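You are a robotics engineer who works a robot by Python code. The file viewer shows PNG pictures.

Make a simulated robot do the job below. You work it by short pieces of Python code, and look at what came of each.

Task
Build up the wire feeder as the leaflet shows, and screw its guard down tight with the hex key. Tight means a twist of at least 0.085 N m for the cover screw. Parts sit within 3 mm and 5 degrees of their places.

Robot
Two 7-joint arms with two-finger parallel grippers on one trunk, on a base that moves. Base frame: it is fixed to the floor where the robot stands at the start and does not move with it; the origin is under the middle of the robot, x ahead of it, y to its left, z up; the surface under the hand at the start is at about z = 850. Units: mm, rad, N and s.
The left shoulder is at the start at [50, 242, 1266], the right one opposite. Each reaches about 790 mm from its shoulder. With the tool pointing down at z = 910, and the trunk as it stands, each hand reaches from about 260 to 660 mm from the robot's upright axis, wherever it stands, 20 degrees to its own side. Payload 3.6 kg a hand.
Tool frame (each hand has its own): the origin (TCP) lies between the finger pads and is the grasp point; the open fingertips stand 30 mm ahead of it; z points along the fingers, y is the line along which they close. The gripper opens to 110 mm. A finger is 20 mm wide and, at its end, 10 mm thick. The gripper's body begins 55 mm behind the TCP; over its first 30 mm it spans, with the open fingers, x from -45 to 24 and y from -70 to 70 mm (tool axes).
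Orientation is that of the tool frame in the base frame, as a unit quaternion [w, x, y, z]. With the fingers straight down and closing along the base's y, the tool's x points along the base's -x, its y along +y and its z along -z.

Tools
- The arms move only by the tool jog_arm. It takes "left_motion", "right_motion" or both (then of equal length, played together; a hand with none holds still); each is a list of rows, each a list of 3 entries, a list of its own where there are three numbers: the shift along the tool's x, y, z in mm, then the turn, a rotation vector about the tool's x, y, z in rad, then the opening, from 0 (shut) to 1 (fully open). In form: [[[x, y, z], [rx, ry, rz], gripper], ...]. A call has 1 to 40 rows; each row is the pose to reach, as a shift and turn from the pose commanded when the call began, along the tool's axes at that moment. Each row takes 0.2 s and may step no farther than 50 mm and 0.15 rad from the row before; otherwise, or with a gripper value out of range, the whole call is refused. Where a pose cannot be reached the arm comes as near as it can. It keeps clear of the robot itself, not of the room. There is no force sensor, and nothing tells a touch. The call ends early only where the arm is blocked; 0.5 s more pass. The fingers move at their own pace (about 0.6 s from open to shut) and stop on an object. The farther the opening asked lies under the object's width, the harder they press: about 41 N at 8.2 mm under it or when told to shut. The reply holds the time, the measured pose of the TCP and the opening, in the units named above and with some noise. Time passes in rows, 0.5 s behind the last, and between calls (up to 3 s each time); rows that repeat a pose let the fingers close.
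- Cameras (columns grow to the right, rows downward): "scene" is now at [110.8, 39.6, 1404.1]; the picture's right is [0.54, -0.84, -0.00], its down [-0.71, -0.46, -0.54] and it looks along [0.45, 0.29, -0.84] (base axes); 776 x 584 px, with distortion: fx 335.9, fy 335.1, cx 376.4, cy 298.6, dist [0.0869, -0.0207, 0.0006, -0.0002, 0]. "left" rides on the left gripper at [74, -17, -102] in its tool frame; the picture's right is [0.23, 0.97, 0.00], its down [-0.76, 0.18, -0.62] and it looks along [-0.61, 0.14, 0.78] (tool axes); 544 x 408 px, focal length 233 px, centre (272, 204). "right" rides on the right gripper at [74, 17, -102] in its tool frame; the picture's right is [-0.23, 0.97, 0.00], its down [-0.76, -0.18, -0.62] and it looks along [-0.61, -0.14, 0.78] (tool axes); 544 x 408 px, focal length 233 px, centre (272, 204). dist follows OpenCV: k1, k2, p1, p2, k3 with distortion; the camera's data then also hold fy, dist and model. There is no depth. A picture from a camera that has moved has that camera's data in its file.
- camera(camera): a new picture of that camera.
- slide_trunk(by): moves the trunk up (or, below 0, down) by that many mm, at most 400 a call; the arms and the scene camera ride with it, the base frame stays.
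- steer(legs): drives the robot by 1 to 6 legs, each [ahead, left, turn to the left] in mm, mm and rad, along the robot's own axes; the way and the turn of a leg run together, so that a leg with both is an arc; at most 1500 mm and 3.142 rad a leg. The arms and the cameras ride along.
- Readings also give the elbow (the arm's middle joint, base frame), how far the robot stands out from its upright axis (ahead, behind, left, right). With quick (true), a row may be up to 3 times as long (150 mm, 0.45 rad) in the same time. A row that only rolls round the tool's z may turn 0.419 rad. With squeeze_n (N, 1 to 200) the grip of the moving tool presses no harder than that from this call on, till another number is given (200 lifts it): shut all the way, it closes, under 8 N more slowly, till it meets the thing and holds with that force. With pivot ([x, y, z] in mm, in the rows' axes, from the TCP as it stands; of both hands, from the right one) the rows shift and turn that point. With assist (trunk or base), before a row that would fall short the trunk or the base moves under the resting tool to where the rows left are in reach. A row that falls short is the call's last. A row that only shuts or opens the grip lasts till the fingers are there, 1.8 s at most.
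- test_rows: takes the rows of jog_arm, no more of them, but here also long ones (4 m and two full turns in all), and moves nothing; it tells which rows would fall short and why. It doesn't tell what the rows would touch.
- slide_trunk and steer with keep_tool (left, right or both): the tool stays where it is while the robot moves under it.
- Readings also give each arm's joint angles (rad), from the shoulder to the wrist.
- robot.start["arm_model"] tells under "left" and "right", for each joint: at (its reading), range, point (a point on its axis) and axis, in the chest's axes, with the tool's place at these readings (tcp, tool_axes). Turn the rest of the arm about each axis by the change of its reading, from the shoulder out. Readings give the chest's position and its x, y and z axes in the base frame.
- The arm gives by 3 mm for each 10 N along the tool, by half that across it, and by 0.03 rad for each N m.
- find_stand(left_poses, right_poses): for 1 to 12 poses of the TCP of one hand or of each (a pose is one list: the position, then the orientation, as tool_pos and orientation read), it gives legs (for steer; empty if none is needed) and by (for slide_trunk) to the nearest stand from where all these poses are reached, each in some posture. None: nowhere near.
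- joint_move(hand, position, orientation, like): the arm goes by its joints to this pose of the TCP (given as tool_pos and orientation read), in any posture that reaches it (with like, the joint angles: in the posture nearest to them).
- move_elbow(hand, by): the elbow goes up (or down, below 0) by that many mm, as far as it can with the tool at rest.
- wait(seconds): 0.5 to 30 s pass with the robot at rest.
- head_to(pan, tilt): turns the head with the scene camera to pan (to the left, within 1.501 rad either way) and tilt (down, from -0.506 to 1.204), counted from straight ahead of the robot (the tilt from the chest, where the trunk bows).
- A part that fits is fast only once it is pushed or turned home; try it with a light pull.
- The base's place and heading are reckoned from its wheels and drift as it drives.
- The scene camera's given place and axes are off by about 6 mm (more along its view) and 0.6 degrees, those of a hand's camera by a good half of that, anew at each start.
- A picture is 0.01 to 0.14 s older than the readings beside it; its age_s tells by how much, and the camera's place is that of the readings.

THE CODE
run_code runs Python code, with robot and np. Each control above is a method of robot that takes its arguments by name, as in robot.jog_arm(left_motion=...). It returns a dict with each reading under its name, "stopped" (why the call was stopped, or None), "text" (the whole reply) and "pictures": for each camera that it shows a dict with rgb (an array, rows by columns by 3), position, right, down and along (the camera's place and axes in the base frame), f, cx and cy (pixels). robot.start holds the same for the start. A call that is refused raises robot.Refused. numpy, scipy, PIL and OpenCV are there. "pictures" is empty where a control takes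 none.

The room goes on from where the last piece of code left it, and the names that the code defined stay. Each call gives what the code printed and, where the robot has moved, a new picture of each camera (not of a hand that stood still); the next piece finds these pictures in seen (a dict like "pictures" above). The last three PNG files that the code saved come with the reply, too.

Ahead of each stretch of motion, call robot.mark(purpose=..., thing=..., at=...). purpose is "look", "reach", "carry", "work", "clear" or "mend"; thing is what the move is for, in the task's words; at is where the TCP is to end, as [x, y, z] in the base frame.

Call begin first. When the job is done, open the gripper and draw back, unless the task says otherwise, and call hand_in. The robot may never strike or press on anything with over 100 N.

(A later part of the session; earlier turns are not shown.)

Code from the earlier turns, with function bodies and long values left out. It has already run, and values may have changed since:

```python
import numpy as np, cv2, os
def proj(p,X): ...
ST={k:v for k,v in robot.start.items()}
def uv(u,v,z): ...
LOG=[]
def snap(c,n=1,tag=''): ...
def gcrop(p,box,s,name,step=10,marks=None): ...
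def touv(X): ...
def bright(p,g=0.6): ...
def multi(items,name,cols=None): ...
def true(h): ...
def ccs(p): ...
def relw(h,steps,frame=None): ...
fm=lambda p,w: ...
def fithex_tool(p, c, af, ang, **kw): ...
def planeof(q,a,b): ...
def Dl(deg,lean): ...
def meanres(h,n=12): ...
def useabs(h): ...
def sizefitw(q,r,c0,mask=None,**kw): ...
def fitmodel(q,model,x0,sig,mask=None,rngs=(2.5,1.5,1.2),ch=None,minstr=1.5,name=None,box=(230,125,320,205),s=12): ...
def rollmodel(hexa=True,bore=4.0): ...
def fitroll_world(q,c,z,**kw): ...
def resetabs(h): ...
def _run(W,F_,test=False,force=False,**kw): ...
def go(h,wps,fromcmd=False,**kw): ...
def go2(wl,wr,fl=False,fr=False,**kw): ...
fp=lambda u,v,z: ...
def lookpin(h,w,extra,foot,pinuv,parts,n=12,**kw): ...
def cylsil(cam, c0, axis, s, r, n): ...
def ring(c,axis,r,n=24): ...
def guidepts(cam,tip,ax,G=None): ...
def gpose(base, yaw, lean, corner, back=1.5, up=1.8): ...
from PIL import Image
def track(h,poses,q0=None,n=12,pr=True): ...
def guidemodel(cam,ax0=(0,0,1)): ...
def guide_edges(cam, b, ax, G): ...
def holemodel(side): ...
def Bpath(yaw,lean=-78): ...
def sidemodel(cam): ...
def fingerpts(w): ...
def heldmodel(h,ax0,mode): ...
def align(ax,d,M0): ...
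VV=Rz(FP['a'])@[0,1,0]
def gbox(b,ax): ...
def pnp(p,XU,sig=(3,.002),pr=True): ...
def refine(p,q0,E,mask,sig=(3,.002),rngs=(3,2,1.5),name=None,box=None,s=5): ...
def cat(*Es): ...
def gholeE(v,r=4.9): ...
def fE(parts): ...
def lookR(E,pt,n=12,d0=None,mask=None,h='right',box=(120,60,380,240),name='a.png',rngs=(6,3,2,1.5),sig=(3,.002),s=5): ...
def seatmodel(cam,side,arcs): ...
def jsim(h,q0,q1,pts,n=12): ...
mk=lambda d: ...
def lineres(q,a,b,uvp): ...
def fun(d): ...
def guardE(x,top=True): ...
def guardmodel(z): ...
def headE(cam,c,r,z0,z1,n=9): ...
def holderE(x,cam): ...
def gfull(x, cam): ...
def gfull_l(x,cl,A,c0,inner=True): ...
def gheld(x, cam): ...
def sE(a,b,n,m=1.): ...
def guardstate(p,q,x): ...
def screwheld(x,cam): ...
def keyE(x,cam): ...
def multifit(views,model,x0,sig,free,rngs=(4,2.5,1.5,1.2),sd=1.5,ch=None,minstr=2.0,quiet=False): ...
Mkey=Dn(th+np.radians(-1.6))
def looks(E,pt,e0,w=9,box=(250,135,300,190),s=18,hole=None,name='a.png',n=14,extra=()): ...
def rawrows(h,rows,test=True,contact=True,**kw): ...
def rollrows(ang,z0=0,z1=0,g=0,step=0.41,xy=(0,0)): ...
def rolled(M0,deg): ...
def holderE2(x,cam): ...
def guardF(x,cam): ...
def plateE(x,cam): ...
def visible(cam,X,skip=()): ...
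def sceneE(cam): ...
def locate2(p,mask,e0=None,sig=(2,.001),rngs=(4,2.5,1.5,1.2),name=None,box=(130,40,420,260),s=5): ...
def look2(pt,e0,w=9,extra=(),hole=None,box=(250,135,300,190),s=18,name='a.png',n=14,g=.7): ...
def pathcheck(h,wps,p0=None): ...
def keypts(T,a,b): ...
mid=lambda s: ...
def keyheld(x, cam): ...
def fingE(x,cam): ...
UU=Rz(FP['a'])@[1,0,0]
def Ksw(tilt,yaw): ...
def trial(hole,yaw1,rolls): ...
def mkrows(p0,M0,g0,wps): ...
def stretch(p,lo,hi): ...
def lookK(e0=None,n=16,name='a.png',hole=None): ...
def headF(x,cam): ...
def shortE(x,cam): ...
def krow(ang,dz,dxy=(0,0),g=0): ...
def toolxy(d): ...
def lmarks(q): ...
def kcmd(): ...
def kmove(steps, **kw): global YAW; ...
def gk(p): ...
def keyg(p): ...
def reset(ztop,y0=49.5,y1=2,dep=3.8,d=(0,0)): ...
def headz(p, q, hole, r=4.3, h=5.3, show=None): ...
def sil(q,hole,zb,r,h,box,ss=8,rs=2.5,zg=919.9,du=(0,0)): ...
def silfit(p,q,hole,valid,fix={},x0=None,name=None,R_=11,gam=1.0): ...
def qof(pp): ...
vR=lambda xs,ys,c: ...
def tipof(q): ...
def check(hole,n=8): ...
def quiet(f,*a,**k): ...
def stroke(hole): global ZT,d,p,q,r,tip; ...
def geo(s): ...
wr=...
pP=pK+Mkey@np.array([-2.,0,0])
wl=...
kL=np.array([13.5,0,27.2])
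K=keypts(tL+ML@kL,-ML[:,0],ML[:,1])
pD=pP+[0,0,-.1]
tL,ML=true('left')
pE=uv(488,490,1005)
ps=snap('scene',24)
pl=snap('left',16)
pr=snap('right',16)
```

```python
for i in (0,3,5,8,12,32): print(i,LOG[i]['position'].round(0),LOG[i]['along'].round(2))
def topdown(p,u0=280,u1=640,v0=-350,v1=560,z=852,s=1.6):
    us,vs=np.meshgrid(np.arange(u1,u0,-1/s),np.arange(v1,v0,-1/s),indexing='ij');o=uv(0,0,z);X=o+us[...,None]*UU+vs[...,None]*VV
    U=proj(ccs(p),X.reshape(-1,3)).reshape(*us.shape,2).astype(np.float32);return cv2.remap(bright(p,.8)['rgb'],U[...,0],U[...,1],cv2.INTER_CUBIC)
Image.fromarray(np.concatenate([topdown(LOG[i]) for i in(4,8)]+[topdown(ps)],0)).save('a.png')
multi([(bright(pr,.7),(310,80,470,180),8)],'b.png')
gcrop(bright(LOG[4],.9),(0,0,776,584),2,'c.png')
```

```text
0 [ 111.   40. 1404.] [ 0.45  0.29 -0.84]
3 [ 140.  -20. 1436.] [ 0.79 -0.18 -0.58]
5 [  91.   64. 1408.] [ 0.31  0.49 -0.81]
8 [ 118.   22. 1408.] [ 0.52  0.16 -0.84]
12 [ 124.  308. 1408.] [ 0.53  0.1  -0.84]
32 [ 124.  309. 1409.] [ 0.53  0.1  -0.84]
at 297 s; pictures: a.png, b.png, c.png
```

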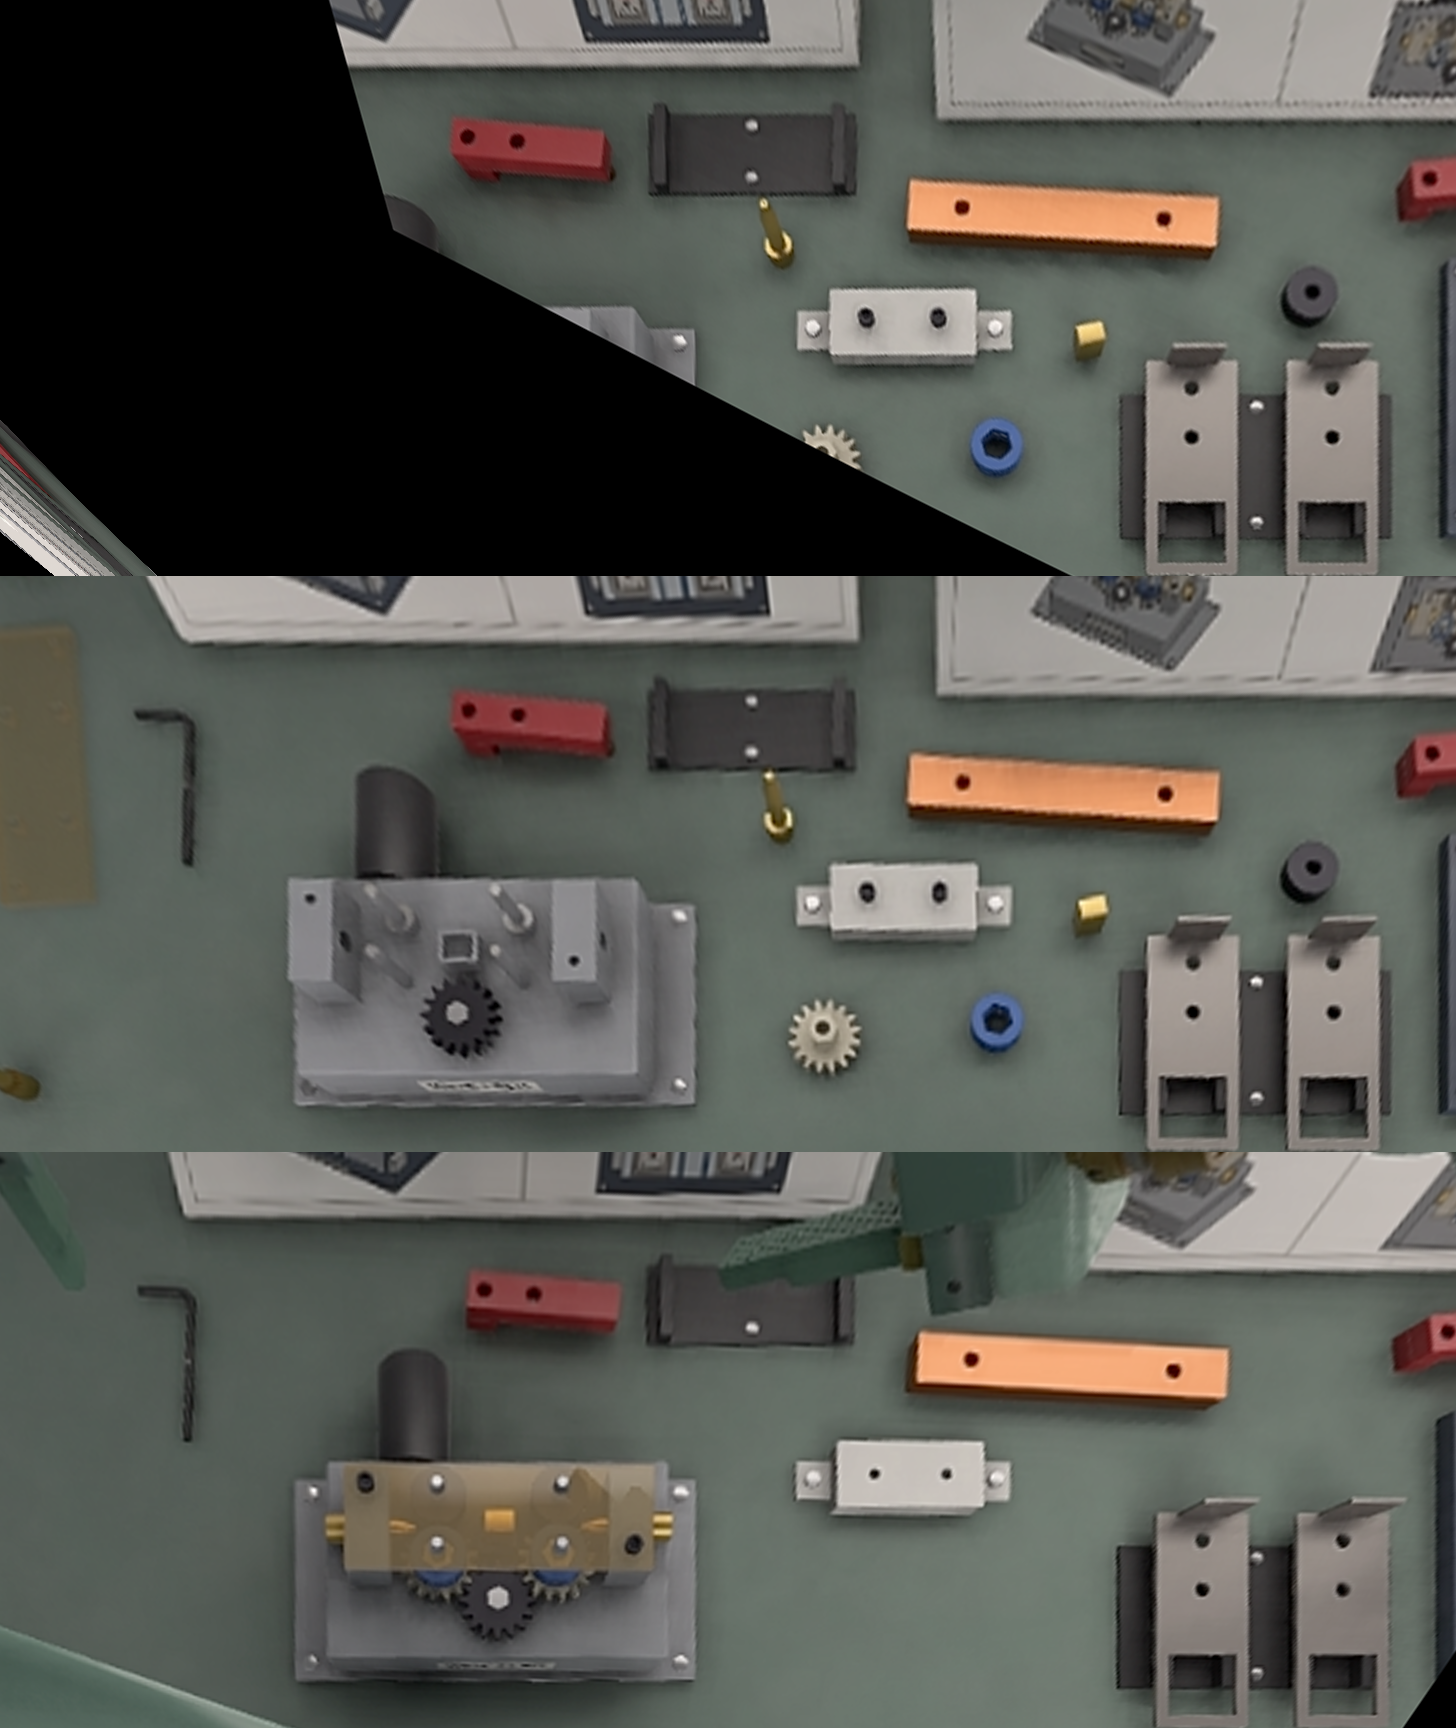

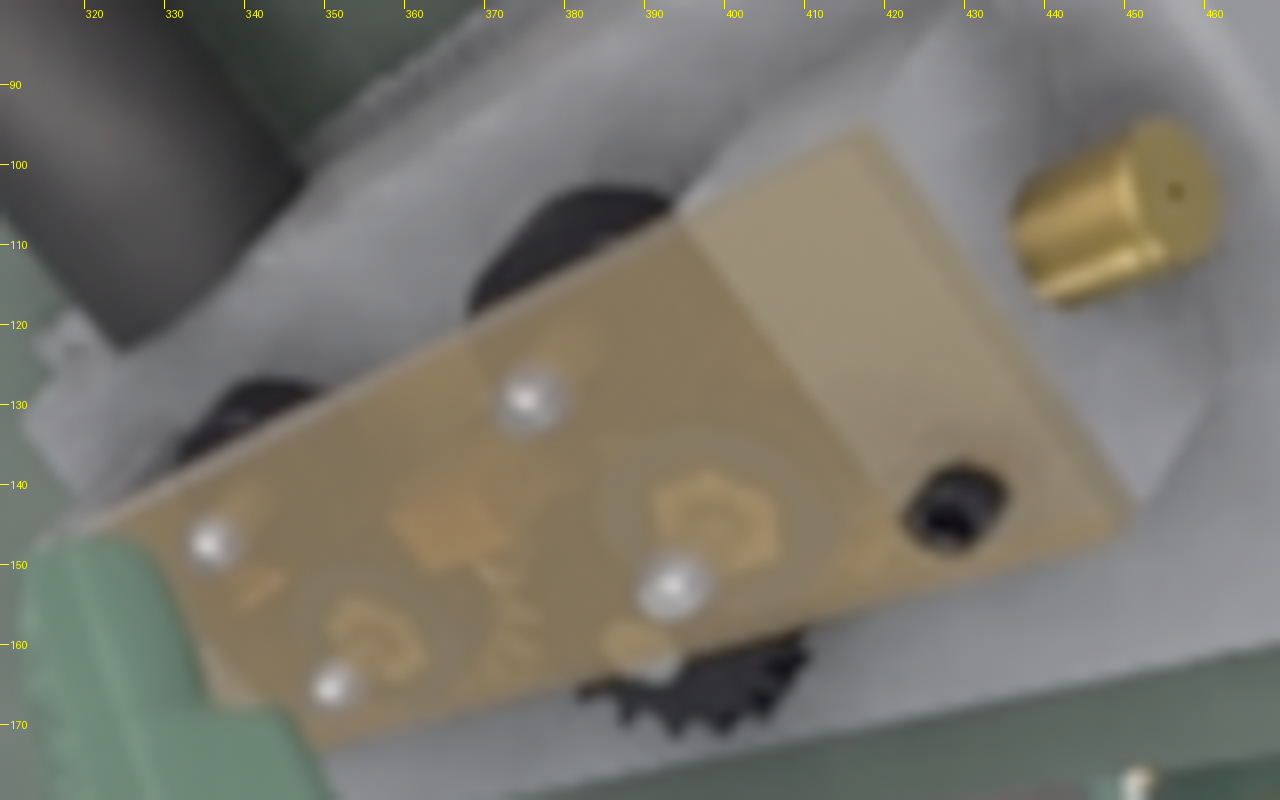

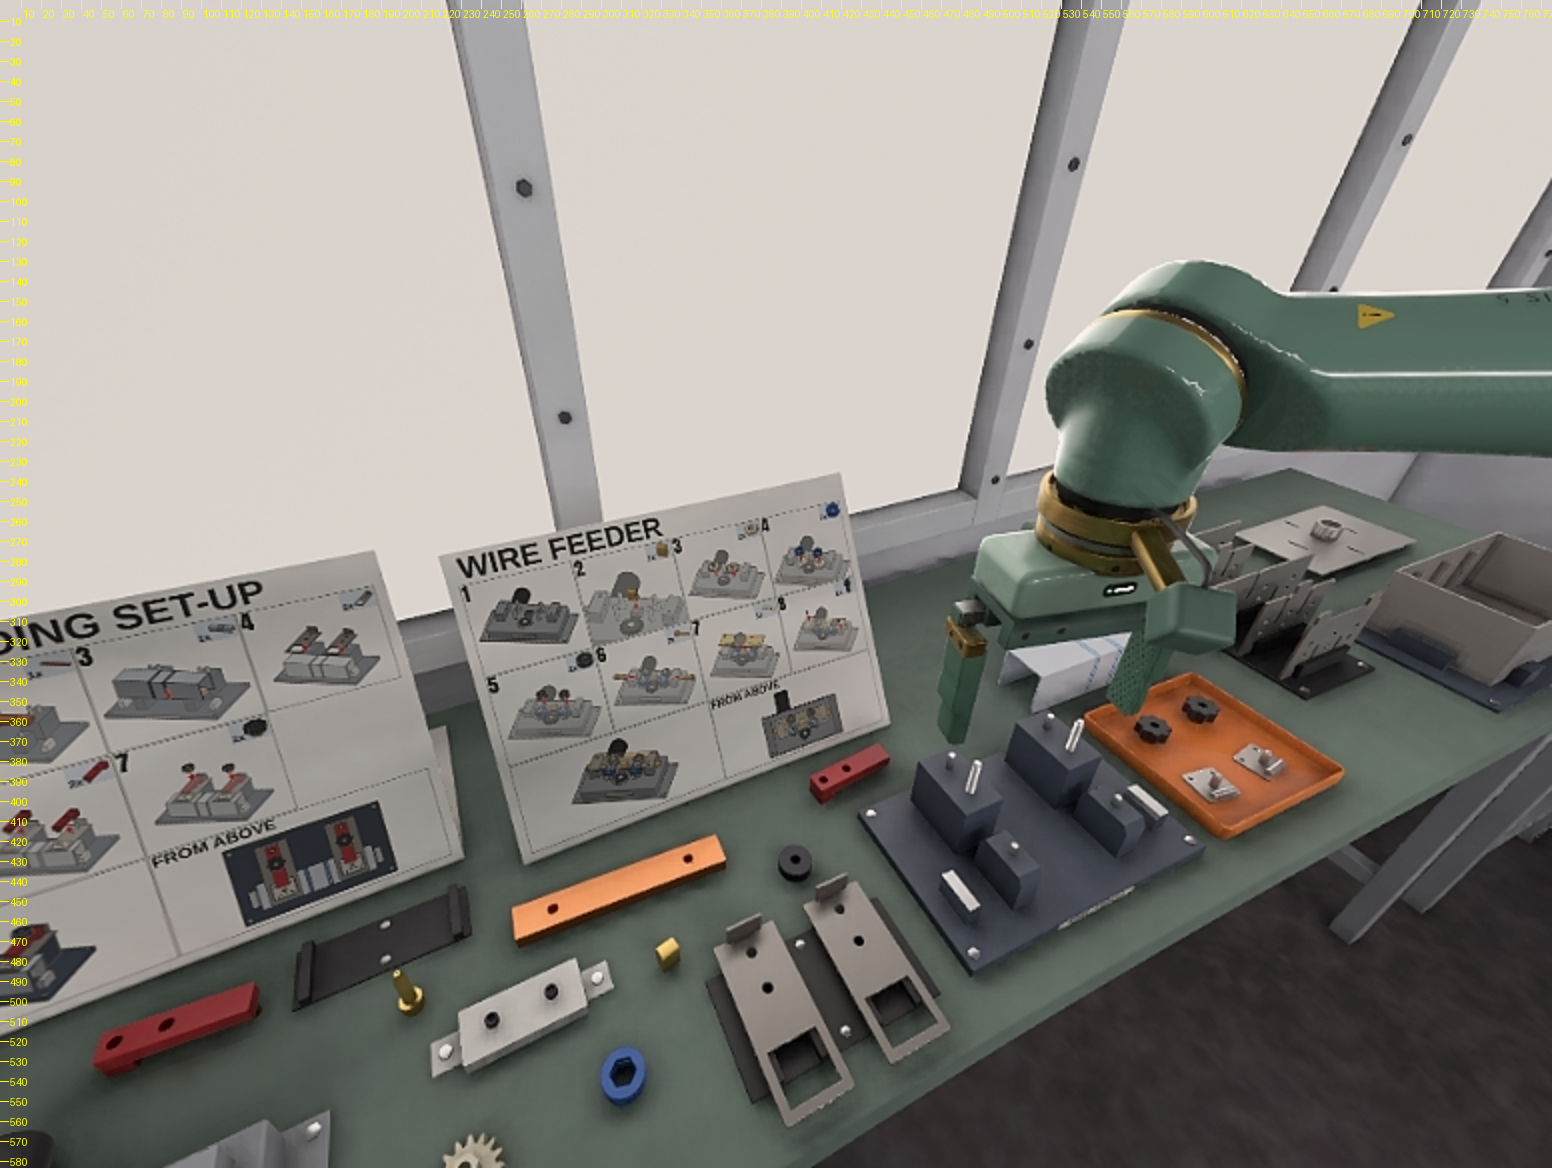

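Request:
hand_in()

```text
Handed in.
```

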